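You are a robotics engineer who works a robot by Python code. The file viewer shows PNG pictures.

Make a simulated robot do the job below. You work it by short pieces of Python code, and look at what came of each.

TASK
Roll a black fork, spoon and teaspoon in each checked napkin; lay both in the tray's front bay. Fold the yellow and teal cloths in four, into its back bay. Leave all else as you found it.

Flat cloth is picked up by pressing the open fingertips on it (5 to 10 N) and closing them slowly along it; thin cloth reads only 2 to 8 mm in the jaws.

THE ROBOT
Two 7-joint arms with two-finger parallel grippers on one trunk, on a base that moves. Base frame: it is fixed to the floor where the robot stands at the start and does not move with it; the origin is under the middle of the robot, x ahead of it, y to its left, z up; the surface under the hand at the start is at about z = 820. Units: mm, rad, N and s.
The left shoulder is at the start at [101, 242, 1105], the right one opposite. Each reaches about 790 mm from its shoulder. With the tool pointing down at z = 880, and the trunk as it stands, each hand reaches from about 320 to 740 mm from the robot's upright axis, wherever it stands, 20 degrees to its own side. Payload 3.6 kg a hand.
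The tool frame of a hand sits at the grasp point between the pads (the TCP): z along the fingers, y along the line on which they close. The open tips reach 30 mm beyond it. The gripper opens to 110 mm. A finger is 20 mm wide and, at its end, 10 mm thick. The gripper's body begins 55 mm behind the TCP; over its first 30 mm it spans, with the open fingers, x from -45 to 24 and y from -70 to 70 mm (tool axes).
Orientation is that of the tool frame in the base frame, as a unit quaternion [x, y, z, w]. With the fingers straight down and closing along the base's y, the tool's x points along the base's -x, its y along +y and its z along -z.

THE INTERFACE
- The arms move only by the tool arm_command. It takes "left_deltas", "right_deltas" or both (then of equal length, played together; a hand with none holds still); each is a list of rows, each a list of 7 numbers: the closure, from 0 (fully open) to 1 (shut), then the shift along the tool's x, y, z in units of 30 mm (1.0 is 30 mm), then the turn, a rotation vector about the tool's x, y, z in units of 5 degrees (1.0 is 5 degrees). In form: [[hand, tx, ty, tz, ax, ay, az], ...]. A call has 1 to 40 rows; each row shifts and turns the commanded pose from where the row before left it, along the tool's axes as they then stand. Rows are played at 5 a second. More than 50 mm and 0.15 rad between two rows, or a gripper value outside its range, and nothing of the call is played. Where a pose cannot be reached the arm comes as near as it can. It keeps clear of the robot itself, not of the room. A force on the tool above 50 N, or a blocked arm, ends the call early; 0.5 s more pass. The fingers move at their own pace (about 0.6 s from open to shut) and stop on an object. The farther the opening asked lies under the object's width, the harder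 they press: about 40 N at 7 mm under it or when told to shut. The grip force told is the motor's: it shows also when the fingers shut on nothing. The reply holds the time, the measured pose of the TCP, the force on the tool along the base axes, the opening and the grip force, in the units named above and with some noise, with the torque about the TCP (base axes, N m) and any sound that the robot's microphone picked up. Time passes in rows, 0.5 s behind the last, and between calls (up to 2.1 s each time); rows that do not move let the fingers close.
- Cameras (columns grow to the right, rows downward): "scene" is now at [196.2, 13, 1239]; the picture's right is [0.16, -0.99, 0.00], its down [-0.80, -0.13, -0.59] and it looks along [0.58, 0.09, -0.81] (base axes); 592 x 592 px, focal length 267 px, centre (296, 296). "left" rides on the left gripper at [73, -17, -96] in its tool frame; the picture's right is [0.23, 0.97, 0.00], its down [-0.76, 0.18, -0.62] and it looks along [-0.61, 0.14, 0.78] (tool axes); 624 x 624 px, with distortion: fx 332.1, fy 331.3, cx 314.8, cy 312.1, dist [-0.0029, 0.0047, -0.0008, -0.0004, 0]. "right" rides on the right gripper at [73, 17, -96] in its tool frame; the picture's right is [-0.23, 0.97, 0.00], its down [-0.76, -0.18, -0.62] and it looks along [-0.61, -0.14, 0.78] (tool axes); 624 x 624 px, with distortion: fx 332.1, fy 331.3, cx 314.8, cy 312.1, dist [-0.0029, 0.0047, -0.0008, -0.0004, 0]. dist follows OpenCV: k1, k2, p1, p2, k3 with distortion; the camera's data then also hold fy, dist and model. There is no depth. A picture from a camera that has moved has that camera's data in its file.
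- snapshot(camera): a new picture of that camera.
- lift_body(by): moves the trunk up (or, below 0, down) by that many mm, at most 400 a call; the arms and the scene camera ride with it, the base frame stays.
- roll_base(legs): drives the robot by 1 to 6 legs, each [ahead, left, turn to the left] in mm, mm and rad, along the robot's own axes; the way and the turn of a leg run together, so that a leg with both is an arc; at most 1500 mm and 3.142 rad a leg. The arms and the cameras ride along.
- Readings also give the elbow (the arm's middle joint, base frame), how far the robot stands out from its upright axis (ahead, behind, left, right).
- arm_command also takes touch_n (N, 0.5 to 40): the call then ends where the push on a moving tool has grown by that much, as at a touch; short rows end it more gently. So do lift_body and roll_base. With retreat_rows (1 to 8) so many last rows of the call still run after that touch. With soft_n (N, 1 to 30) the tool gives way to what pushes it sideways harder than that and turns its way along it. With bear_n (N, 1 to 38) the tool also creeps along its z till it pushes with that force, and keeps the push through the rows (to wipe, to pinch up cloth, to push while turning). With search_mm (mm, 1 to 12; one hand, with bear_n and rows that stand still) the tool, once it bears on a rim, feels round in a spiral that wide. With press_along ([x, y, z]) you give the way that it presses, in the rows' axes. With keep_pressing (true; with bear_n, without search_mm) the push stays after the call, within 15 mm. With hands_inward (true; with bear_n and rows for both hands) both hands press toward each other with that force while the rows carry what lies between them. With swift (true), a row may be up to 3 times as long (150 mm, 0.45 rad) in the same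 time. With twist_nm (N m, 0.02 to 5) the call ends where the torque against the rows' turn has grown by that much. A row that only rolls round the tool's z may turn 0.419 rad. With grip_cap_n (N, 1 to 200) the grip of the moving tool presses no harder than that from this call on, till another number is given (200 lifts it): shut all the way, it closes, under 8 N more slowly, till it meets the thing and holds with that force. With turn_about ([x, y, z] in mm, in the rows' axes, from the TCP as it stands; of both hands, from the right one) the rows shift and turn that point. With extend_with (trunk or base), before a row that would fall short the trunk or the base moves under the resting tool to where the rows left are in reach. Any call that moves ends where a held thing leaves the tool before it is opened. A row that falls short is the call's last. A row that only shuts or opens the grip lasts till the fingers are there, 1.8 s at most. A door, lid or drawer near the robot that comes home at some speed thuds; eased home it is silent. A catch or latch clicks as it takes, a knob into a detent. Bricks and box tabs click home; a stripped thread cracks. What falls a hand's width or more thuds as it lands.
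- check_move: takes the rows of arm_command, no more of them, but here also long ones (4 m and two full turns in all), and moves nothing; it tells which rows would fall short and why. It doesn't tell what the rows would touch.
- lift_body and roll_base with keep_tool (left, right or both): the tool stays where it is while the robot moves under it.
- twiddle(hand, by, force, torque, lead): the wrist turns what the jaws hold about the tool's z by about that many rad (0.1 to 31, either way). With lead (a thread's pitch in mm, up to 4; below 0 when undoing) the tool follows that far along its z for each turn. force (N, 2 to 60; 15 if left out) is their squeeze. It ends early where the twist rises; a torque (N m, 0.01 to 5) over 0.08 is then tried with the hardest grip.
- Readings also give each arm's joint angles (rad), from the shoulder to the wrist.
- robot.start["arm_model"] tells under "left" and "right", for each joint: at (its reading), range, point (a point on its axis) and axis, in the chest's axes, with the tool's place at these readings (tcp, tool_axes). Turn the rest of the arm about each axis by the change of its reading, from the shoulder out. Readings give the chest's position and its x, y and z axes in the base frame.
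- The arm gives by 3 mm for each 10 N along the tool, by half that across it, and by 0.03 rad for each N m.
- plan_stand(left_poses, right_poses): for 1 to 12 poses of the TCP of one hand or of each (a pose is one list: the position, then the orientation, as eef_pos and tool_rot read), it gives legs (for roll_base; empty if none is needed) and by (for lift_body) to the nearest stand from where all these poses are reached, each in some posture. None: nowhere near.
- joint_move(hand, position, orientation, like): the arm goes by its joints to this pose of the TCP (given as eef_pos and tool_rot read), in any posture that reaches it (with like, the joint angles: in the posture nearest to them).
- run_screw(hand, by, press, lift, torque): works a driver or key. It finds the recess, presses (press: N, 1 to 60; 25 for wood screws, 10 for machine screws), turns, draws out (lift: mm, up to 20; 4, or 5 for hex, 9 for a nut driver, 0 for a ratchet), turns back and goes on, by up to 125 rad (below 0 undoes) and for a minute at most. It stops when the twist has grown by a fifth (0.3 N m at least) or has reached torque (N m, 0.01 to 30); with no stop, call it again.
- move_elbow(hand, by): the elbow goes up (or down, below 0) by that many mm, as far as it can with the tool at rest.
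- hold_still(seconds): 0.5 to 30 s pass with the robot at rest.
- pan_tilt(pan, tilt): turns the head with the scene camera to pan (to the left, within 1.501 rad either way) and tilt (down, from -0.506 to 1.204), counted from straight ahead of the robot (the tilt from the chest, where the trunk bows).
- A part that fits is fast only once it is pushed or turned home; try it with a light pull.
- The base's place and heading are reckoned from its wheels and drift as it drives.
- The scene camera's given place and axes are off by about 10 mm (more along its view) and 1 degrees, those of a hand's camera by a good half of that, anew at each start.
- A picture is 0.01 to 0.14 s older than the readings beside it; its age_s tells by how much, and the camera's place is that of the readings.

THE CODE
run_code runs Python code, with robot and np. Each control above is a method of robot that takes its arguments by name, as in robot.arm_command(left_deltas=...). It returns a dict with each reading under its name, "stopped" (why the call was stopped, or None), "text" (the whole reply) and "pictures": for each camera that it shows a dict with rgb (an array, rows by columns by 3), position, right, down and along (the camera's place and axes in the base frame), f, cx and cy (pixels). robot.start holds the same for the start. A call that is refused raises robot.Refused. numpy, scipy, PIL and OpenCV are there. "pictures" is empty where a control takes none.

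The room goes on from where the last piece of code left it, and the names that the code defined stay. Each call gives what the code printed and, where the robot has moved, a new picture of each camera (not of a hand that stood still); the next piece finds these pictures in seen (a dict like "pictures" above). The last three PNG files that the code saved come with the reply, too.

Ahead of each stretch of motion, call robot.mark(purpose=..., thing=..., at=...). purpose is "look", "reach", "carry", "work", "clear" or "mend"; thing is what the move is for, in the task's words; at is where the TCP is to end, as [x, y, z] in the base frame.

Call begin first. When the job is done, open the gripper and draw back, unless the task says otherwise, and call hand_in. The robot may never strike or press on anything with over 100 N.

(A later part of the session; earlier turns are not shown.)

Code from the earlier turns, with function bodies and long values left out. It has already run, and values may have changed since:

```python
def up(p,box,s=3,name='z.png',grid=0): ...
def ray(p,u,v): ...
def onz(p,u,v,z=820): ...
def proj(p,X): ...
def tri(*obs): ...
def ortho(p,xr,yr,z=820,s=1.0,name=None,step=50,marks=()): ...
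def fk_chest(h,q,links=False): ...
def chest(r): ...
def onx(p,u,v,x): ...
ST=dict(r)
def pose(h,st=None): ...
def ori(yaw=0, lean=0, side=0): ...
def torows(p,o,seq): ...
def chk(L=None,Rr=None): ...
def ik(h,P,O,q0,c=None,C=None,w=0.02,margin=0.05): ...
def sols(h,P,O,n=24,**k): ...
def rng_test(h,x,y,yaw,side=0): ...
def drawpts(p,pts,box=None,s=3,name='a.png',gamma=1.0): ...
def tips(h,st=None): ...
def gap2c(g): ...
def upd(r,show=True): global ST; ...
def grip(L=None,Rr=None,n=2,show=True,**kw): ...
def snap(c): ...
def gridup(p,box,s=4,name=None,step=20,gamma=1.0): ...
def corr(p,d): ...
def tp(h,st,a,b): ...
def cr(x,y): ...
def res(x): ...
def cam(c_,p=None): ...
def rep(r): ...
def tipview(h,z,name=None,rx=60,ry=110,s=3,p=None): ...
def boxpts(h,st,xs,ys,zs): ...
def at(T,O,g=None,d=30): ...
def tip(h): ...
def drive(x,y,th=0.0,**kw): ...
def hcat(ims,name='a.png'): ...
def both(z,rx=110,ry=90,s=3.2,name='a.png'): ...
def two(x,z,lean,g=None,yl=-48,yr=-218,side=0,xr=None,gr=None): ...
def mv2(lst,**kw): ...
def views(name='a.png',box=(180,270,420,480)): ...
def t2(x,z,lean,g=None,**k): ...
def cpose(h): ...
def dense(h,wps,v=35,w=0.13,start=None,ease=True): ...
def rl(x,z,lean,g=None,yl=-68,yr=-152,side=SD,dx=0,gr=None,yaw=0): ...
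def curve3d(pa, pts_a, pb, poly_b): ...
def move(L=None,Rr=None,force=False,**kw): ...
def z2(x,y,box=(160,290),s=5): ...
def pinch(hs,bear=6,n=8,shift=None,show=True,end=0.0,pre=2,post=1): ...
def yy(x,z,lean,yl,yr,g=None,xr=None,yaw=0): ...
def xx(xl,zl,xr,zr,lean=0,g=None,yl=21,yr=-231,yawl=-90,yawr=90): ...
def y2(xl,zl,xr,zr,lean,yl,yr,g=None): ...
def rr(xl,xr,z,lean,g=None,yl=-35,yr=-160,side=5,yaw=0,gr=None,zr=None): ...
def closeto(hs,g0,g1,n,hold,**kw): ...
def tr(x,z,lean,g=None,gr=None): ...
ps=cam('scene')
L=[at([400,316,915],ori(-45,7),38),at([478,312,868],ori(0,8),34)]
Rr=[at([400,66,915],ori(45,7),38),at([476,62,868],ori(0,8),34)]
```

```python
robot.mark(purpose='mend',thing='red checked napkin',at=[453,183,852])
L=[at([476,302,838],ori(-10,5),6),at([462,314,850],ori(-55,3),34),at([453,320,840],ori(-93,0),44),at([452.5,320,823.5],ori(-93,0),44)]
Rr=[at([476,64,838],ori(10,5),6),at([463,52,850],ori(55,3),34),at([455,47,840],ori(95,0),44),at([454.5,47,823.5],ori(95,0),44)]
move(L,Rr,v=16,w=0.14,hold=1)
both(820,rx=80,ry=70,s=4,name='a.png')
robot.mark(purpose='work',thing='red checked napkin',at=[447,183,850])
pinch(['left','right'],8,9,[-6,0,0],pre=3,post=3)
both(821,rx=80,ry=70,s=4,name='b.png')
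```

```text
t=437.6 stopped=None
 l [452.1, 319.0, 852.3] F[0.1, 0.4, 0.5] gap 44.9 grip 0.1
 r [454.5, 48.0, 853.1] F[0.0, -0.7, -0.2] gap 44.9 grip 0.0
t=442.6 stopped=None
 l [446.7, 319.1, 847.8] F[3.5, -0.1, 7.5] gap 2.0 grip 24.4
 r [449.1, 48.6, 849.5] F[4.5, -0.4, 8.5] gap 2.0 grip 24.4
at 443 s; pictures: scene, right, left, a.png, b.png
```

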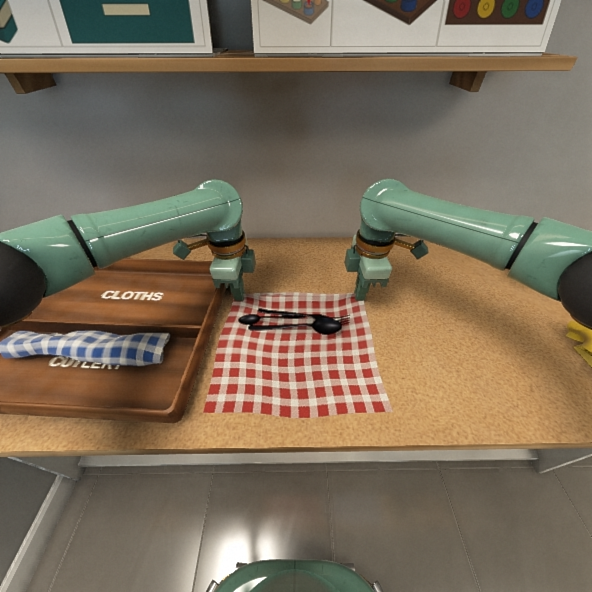

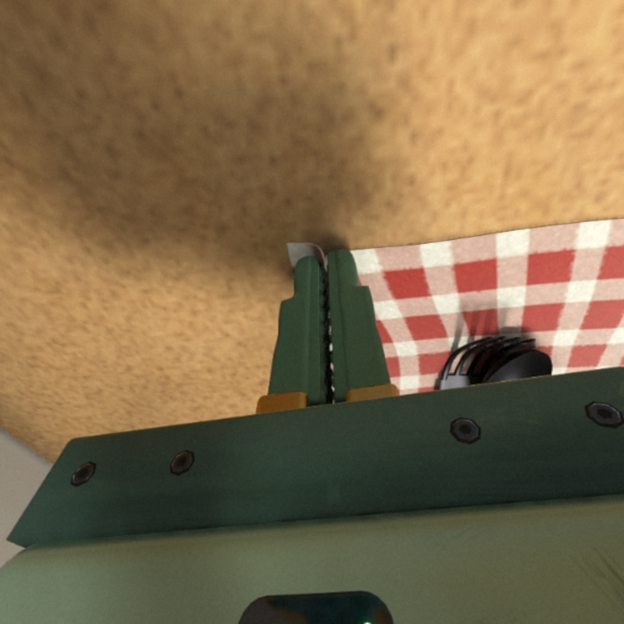

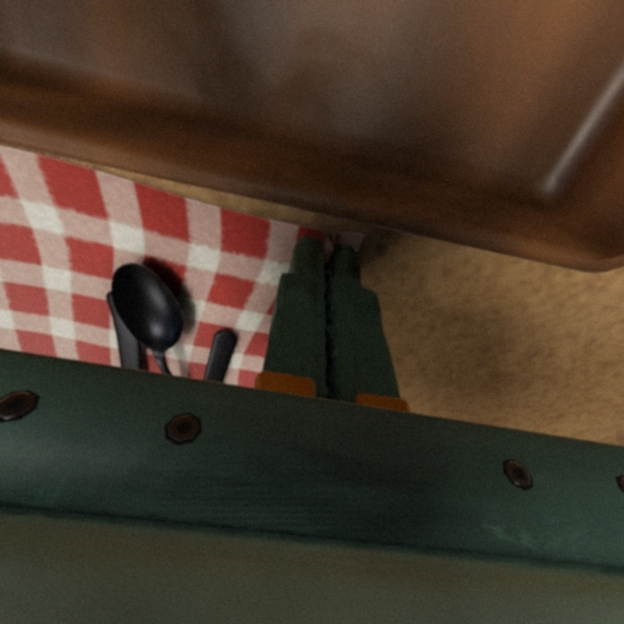

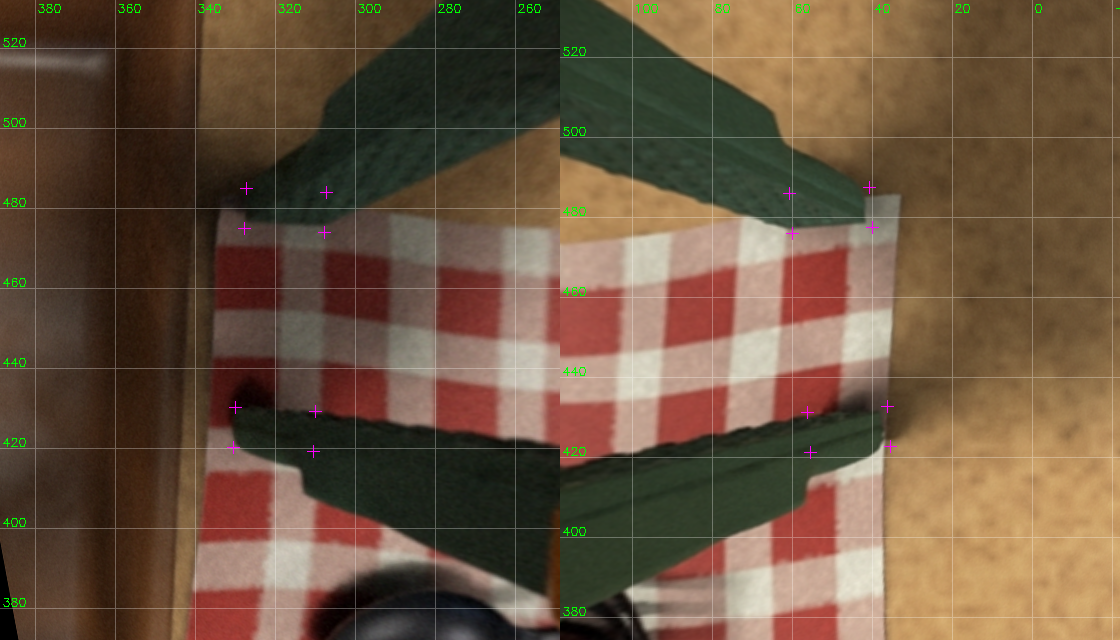

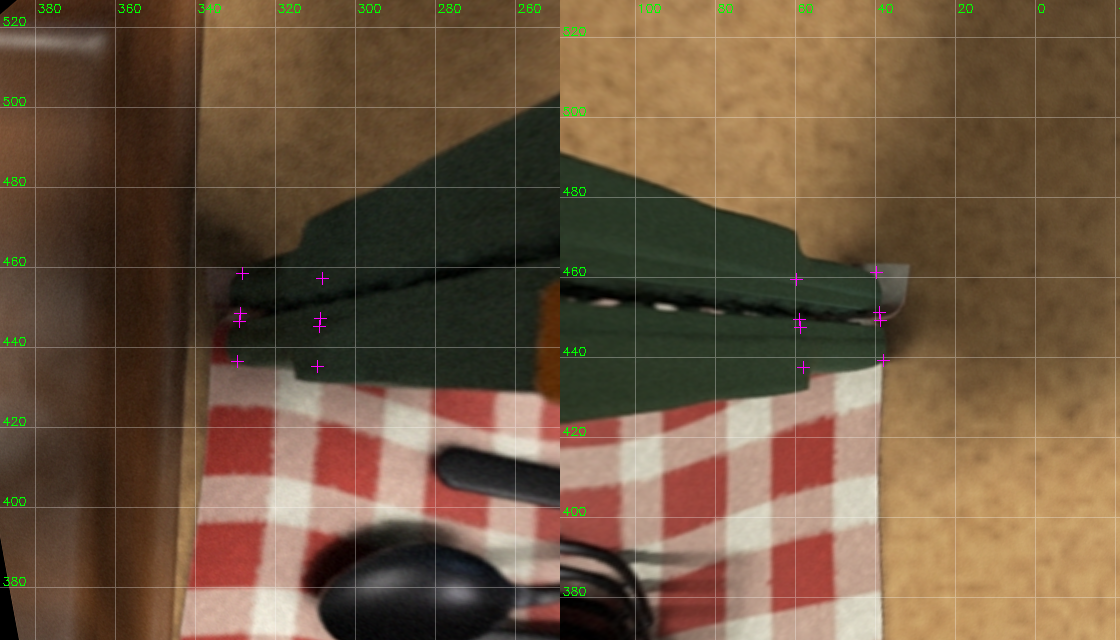

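```python
robot.mark(purpose='work',thing='red checked napkin',at=[340,184,862])
def x2(x,z,lean,yl,yr,g=None,xr=None,yawl=-90,yawr=90): return at([x,yl,z],ori(yawl,lean),g),at([x if xr is None else xr,yr,z],ori(yawr,lean),g)
mv2([x2(441,836,0,319,48,yawl=-92,yawr=93),x2(420,856,2,319,47),x2(392,878,5,319,46),x2(368,874,8,319,46)],v=11,hold=1)
ps=cam('scene');up(ps,(190,260,420,440),5,'c.png')
a=ortho(ps,(150,480),(10,380),828,2.8,'a.png',step=20)
```

```text
t=445.2 stopped=None
 l [363.2, 318.8, 902.8] F[0.0, -1.0, 0.6] gap 2.0 grip 24.4
 r [362.7, 45.7, 902.3] F[0.6, 0.9, -0.4] gap 2.0 grip 23.9
at 445 s; pictures: scene, right, left, c.png, a.png
```

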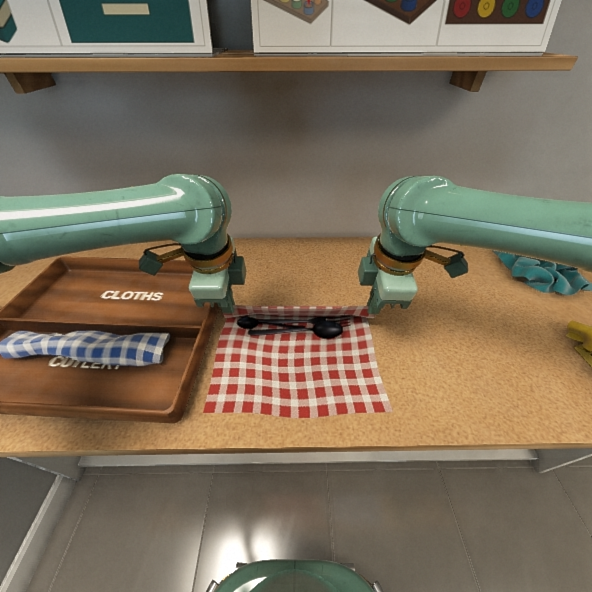

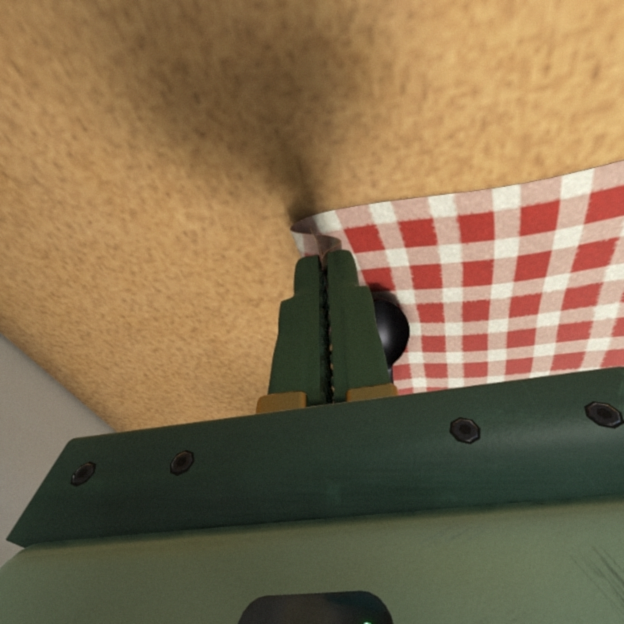

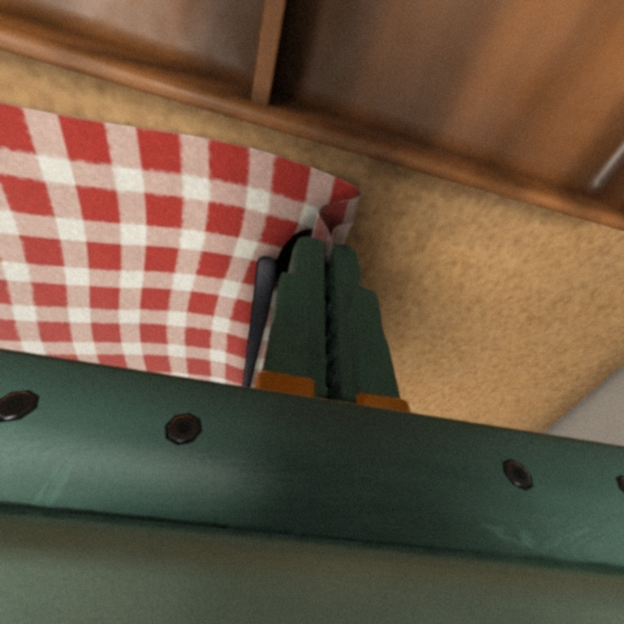

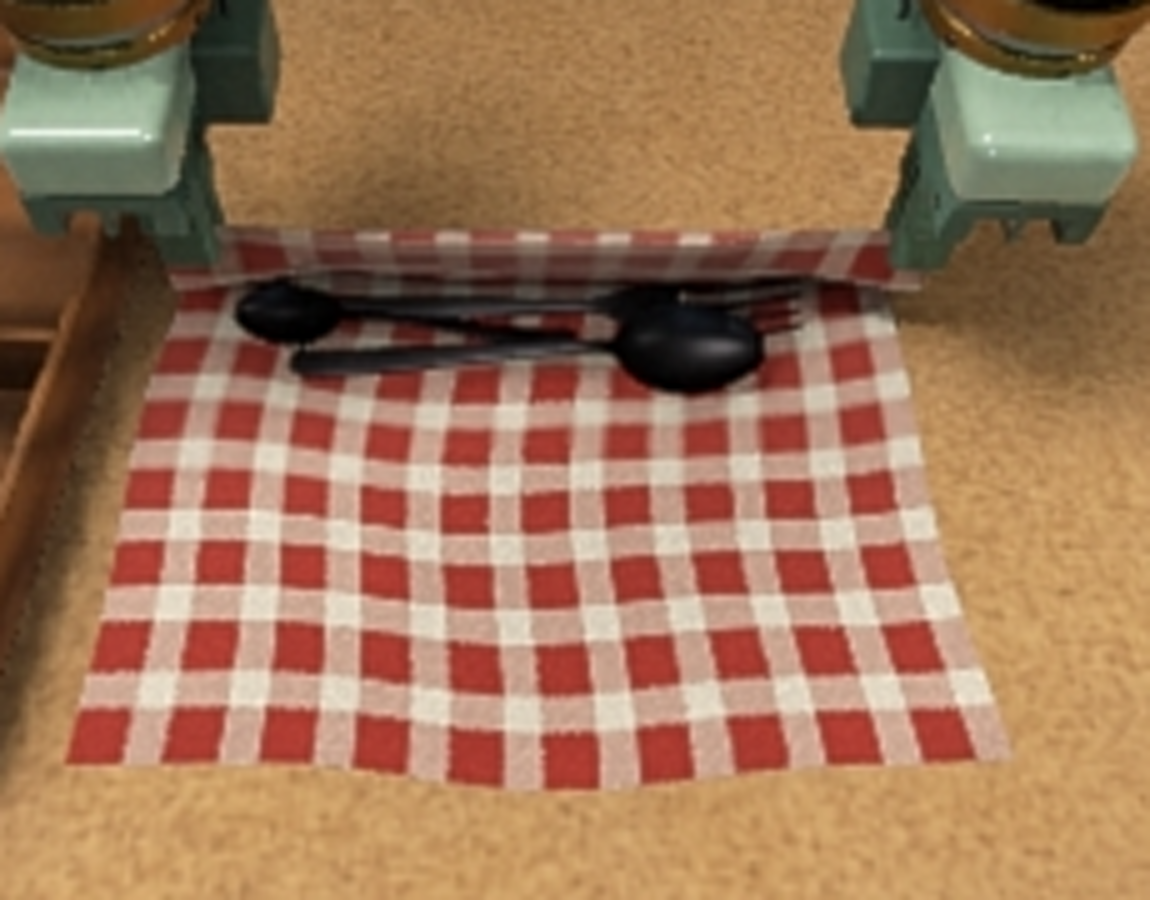

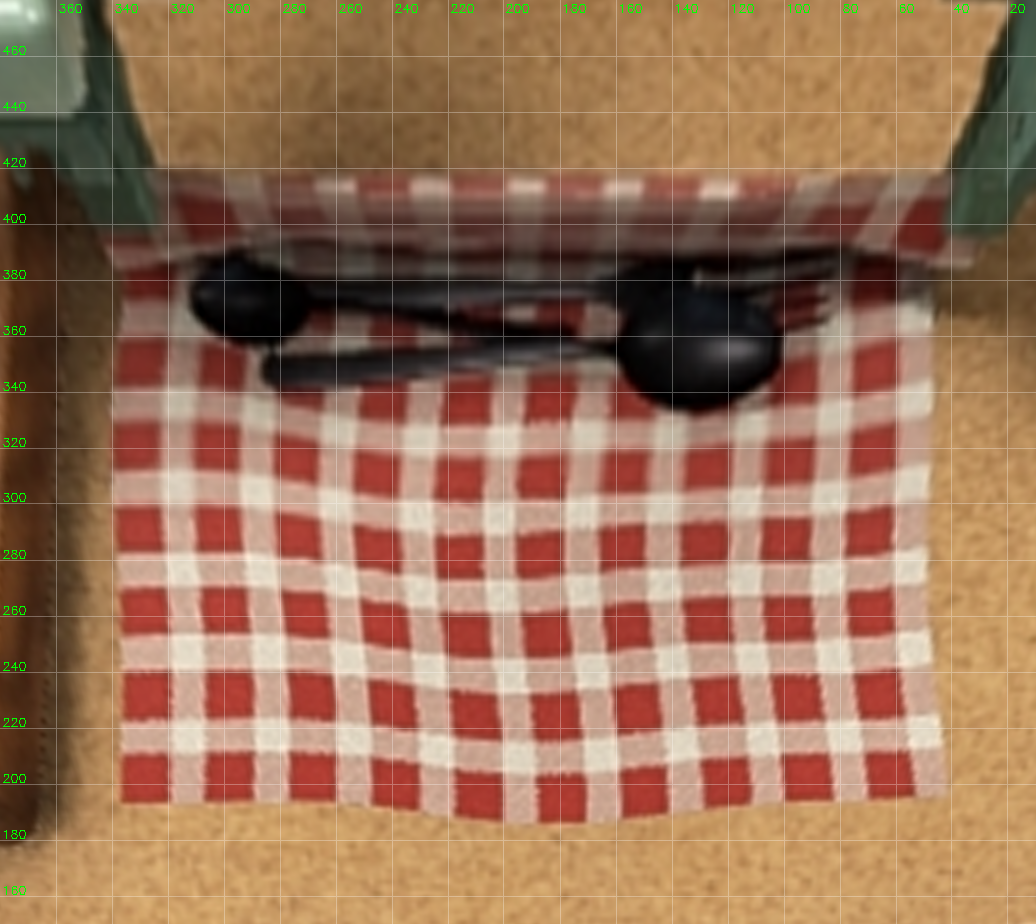

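```python
mv2([x2(347,858,12,319,47),x2(337,834,16,319,47)],v=11,show=False)
robot.mark(purpose='clear',thing='red checked napkin',at=[300,184,885])
grip(14,14,n=3,show=False)
mv2([x2(320,831,13,319,47,14),x2(306,848,8,320,48,24)],v=14,show=False)
robot.mark(purpose='reach',thing='red checked napkin',at=[222,186,895])
mv2([x2(270,872,3,321,51,38),x2(222,864,0,322,54,44)],v=26,hold=1)
ps=cam('scene');up(ps,(190,260,420,440),5,'c.png')
both(820,rx=190,ry=70,s=3,name='b.png')
```

```text
t=450.5 stopped=None
 l [221.6, 322.7, 894.0] F[0.2, 0.4, 0.4] gap 44.9 grip 0.0
 r [222.2, 53.4, 894.7] F[0.0, -0.5, -0.3] gap 44.1 grip 0.2
at 451 s; pictures: scene, right, left, c.png, b.png
```

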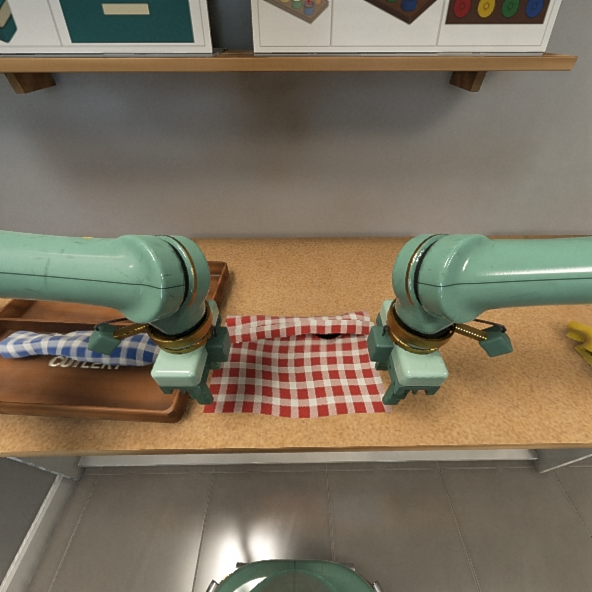

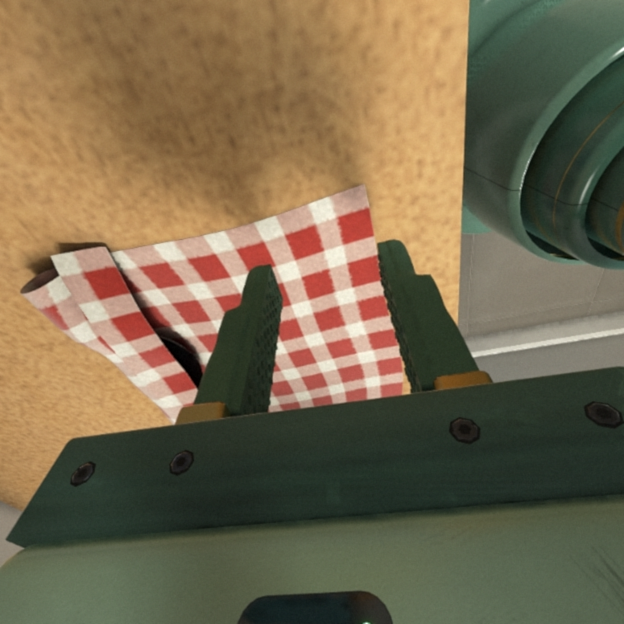

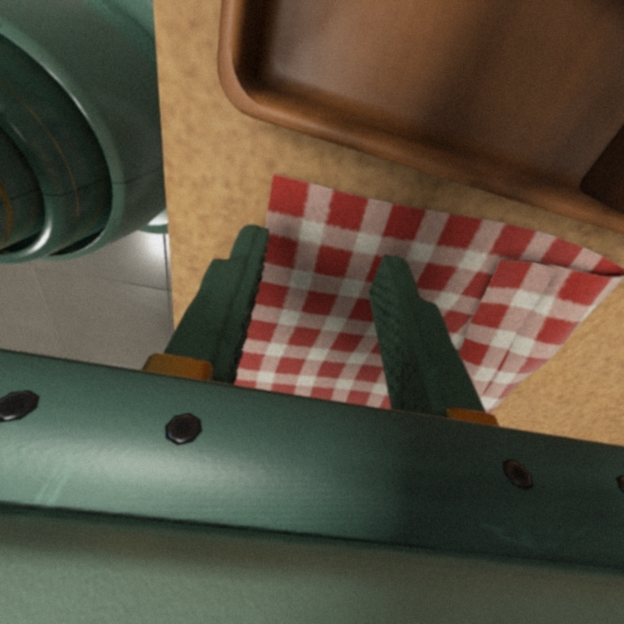

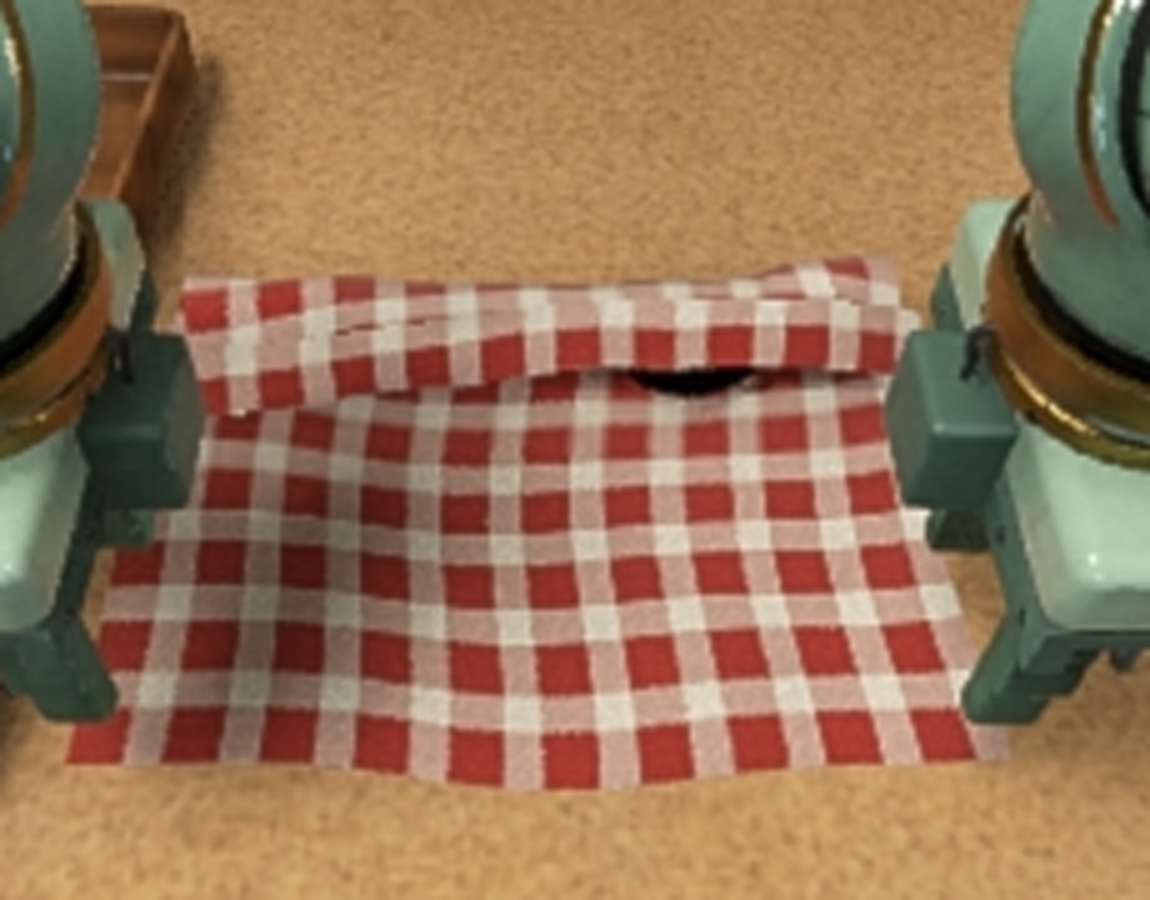

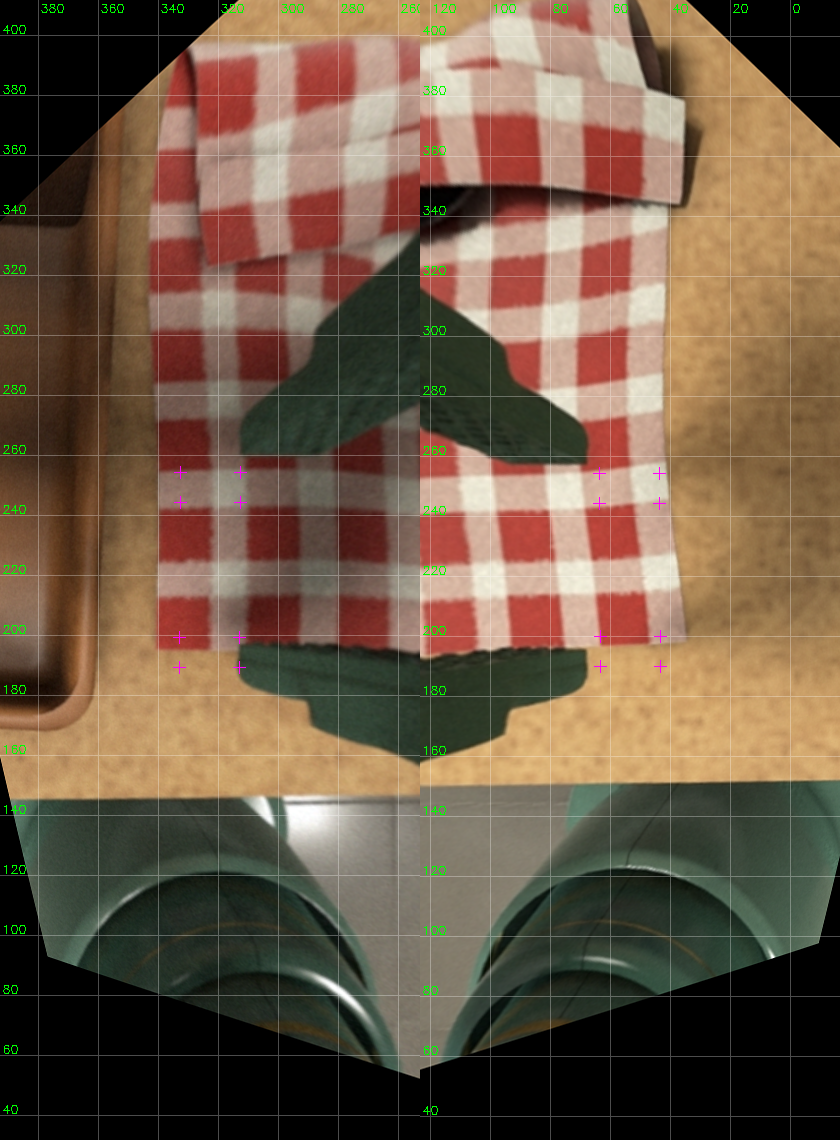

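```python
mv2([x2(224,842,0,324,54,44,xr=225.5),x2(224,823.5,0,324,54,44,xr=225.5)],v=16,hold=1,show=False)
robot.mark(purpose='work',thing='red checked napkin',at=[230,189,850])
pinch(['left','right'],8,9,[6,0,0],pre=3,post=3)
if 1.2<ST['right_finger_gap']<4 and 1.2<ST['left_finger_gap']<4:
    robot.mark(purpose='work',thing='red checked napkin',at=[420,189,866])
    mv2([x2(240,846,0,324,54),x2(268,884,0,324,53),x2(310,908,-3,324,53),x2(355,906,-6,324,53),x2(392,880,-10,324,53),x2(408,850,-13,324,53)],v=20,hold=1)
ps=cam('scene');up(ps,(190,260,420,440),5,'c.png')
a=ortho(ps,(250,480),(10,380),832,2.8,'a.png',step=20)
both(826,rx=120,ry=70,s=3.4,name='b.png')
```

```text
t=456.7 stopped=None
 l [228.8, 323.2, 849.8] F[-2.9, 1.2, 8.8] gap 2.0 grip 24.1
 r [230.3, 54.8, 849.2] F[-2.0, -2.1, 8.5] gap 2.0 grip 23.9
t=460.1 stopped=None
 l [416.6, 324.2, 878.7] F[-0.1, -2.0, 0.1] gap 2.0 grip 24.0
 r [416.1, 52.1, 880.2] F[-0.5, 2.0, -0.4] gap 2.0 grip 23.8
at 460 s; pictures: scene, right, left, c.png, a.png, b.png
```

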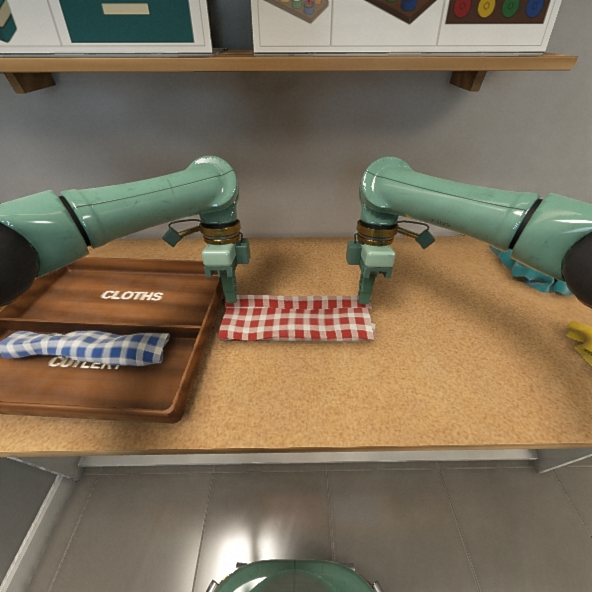

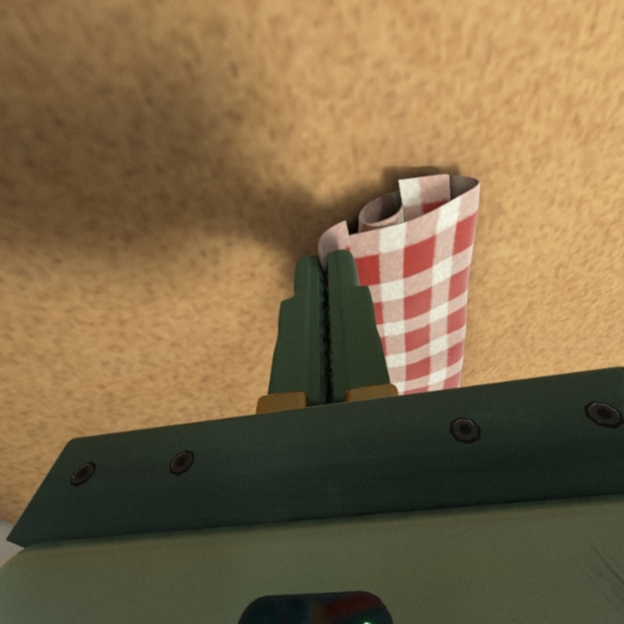

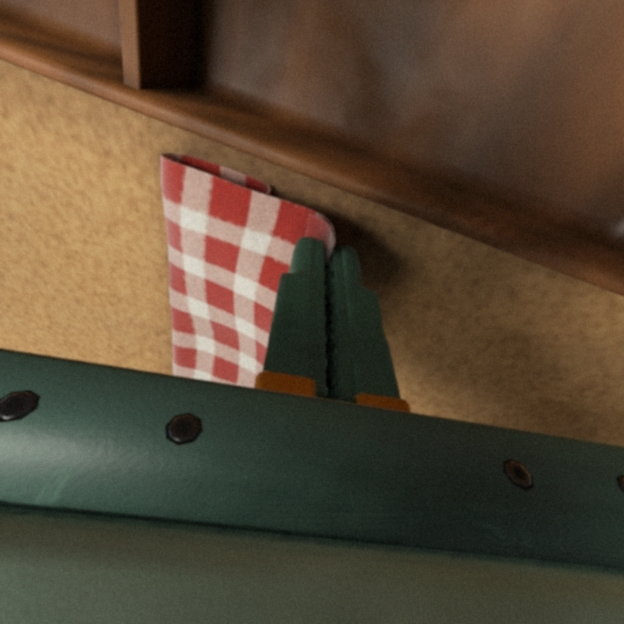

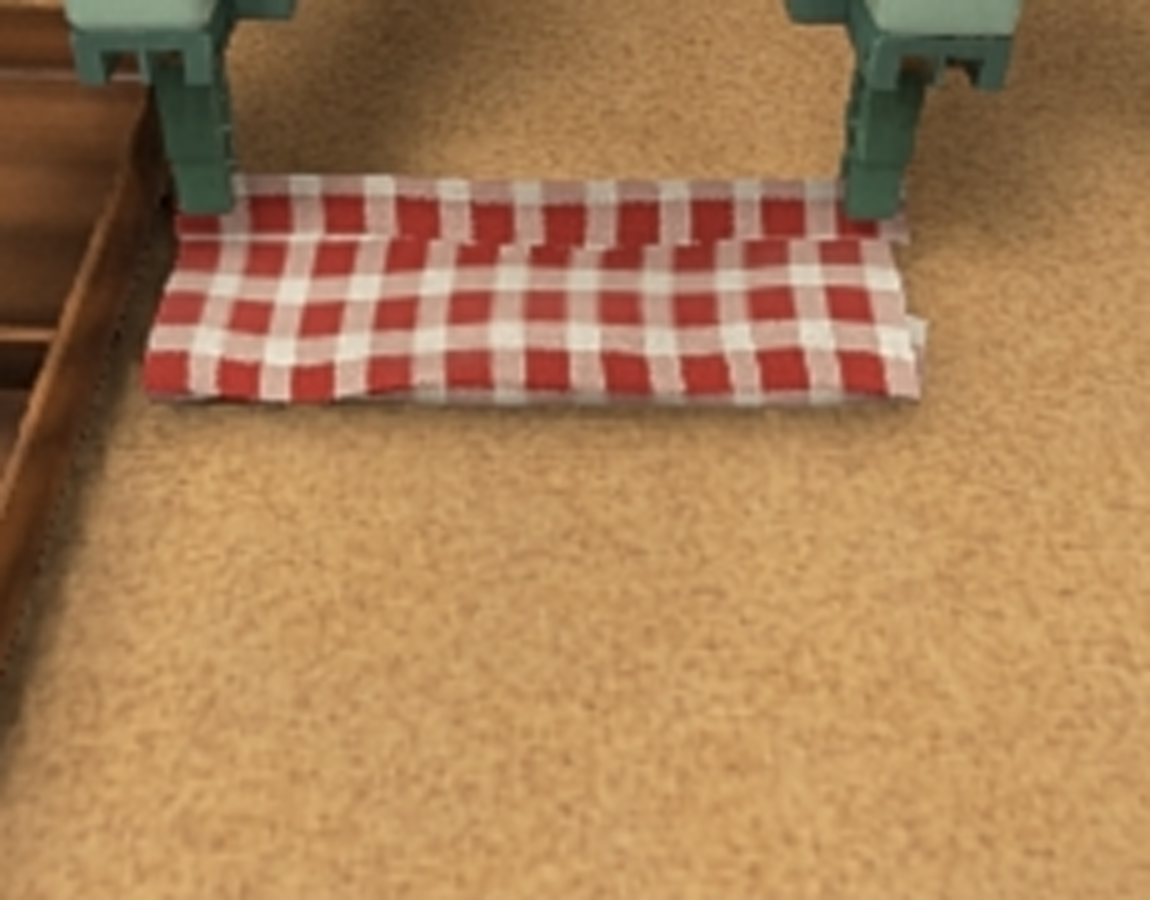

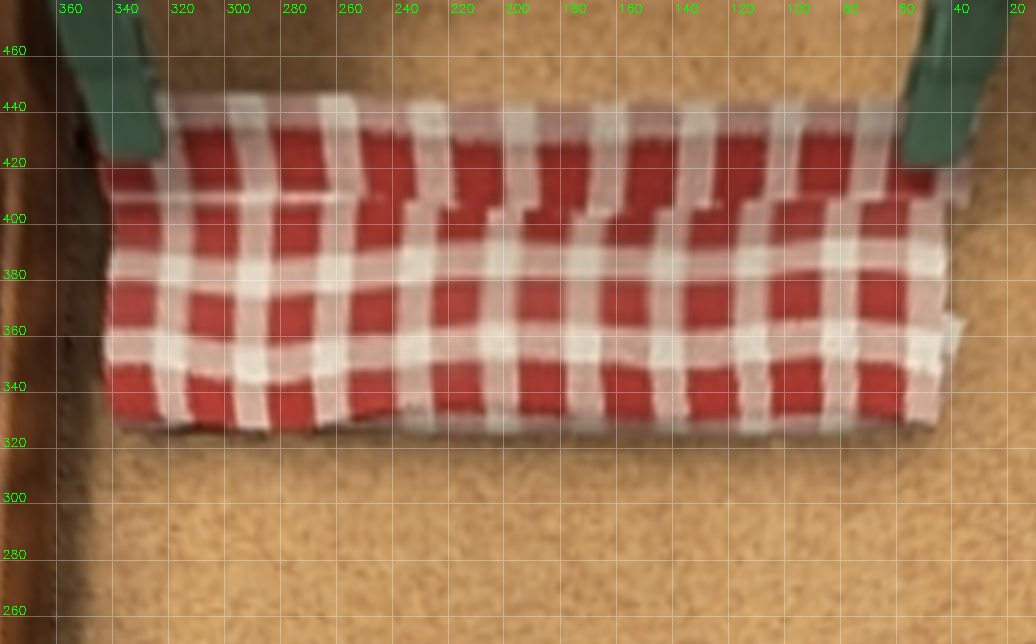

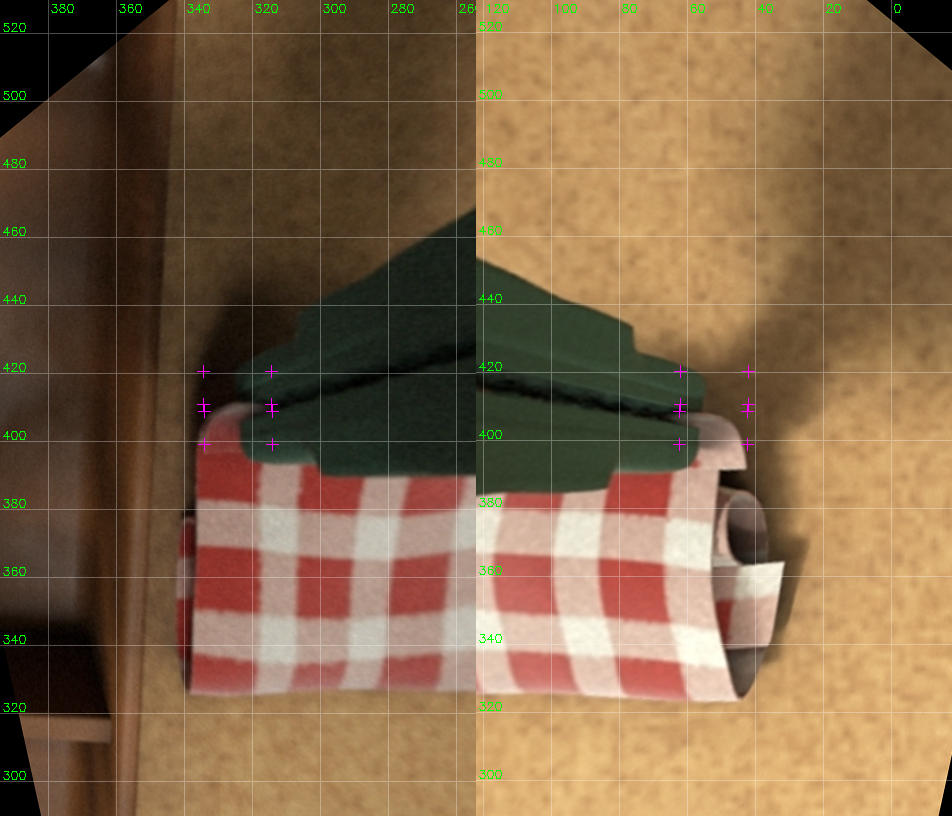

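```python
mv2([x2(410,829,-16,323,54)],v=11,show=False)
robot.mark(purpose='clear',thing='red checked napkin',at=[440,189,880])
grip(14,14,n=3,show=False)
mv2([x2(428,826.5,-12,323,54,14),x2(444,830,-8,323,54,16),x2(450,852,-4,320,58,28)],v=14,show=False)
robot.mark(purpose='reach',thing='red napkin roll',at=[355,195,905])
mv2([rr(410,410,882,0,60,yl=295,yr=92,side=2),rr(356,356,875,0,84,yl=268,yr=128,side=4)],v=24,hold=1)
ps=cam('scene');up(ps,(190,260,420,400),5,'c.png')
a=ortho(ps,(250,480),(10,380),830,2.8,'a.png',step=20)
both(826,rx=110,ry=110,s=3.2,name='b.png')
```

```text
t=465.2 stopped=None
 l [355.2, 270.6, 904.6] F[0.0, 0.6, 0.6] gap 84.1 grip 0.0
 r [356.1, 125.4, 905.3] F[0.1, -0.7, -0.5] gap 84.1 grip 0.0
at 465 s; pictures: scene, right, left, c.png, a.png, b.png
```

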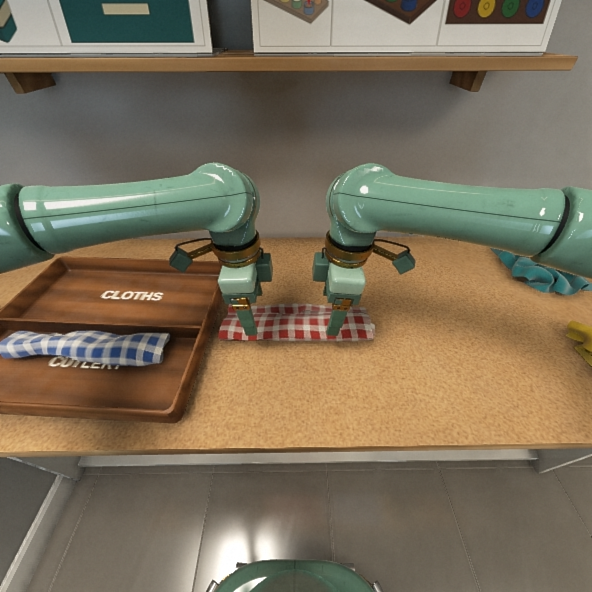

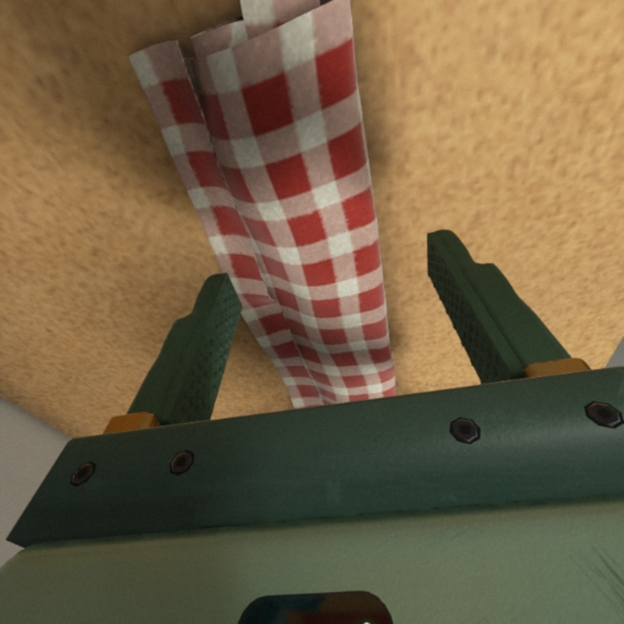

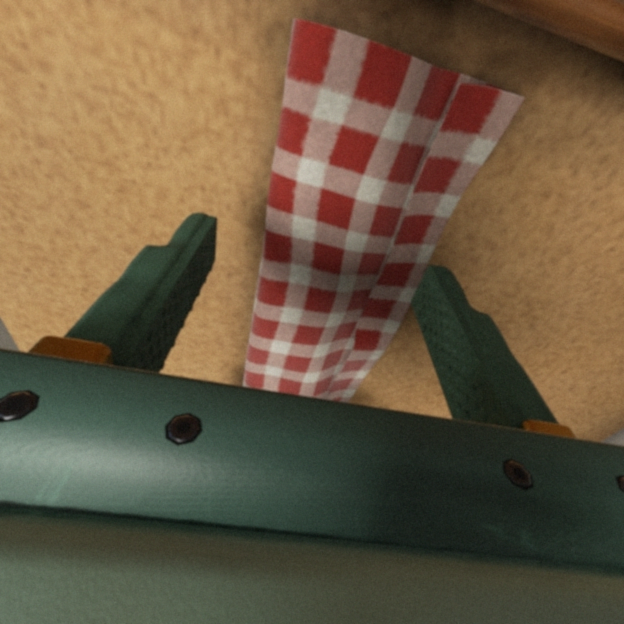

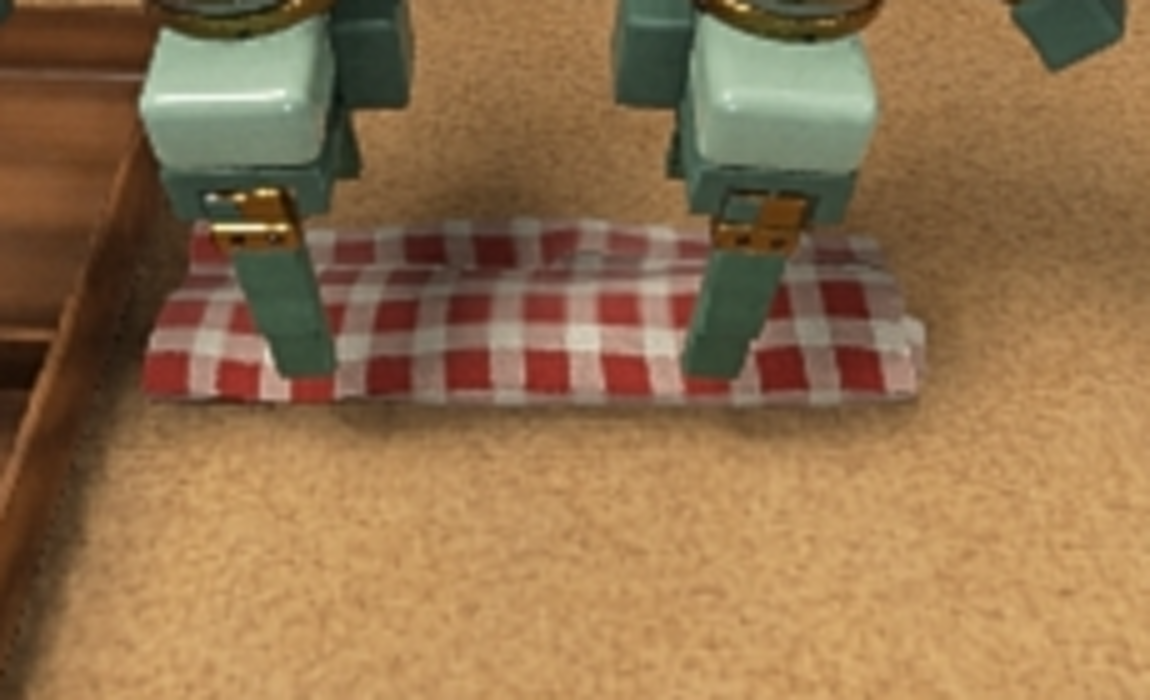

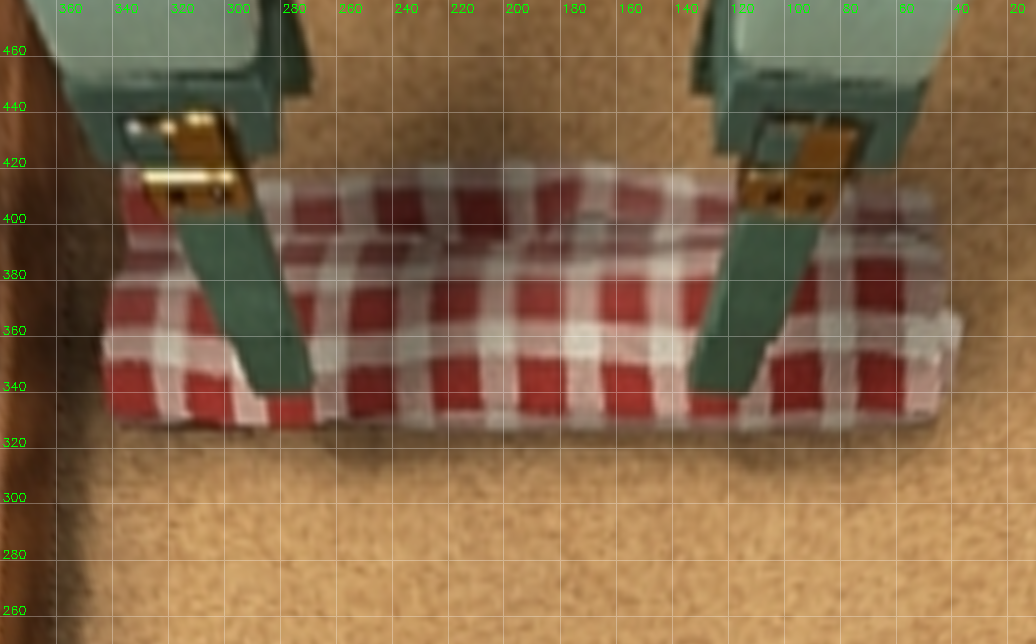

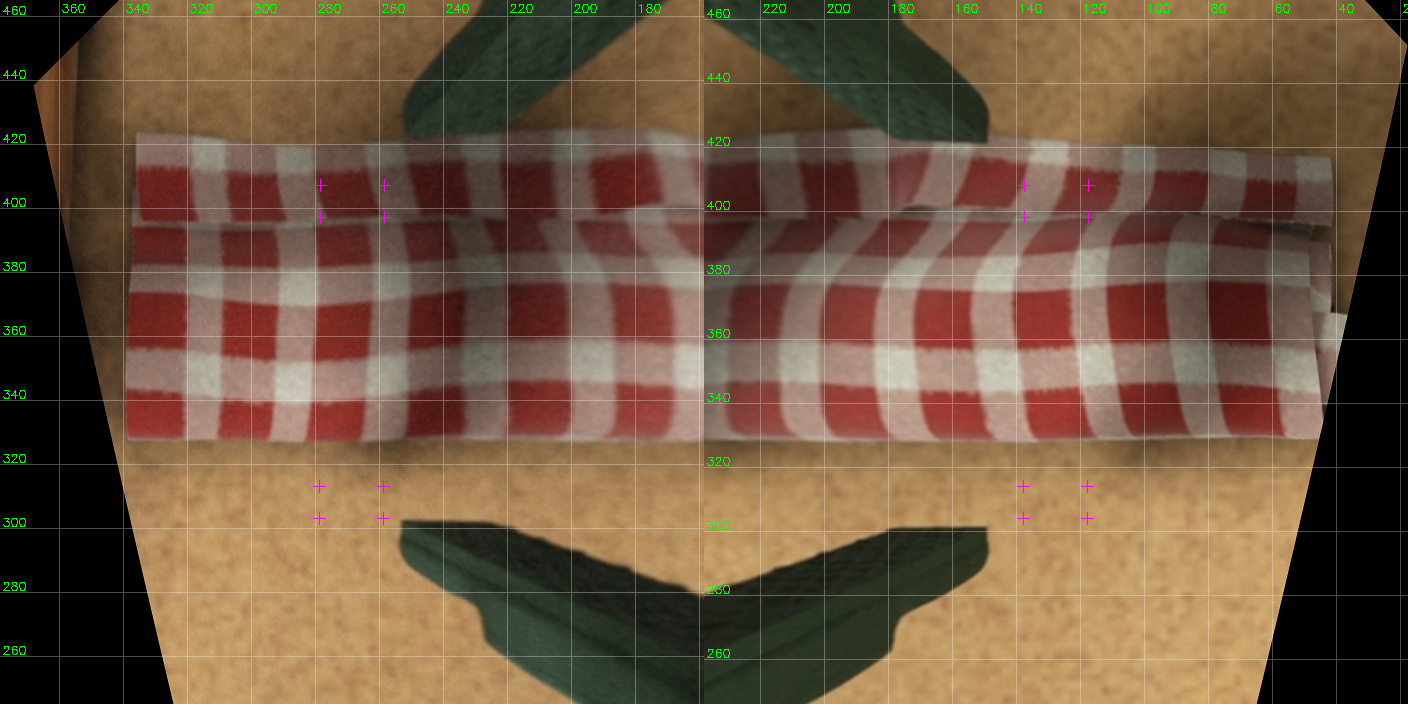

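```python
robot.mark(purpose='work',thing='red napkin roll',at=[380,198,852])
mv2([rr(350,351,848,-2,98,yl=268,yr=128,side=2),rr(350,351,825,-2,98,yl=268,yr=128,side=2)],v=14,hold=1)
pinch(['left','right'],3,7,[28,0,0],end=110,pre=3,post=0)
mv2([rr(379,380,840,-1,108,yl=268,yr=128,side=3),rr(362,362,852,0,90,yl=266,yr=130,side=4)],v=14,hold=1)
ps=cam('scene');up(ps,(190,260,420,400),5,'c.png')
both(826,rx=110,ry=110,s=3.2,name='b.png')
```

```text
t=466.4 stopped=None
 l [350.6, 268.8, 855.3] F[0.0, 0.1, 0.7] gap 96.9 grip 0.1
 r [351.5, 127.0, 855.3] F[-0.1, -0.7, -0.2] gap 97.1 grip 0.1
t=468.8 stopped=None
 l [377.8, 268.5, 850.8] F[-1.6, 0.2, 3.6] gap 107.9 grip 0.0
 r [379.0, 127.4, 851.7] F[-2.5, 0.0, 3.3] gap 109.6 grip 0.1
t=470.3 stopped=None
 l [362.8, 268.1, 881.6] F[0.0, 0.4, 0.5] gap 89.9 grip 0.0
 r [362.2, 127.5, 880.9] F[0.2, -0.8, -0.4] gap 89.9 grip 0.1
at 470 s; pictures: scene, right, left, c.png, b.png
```

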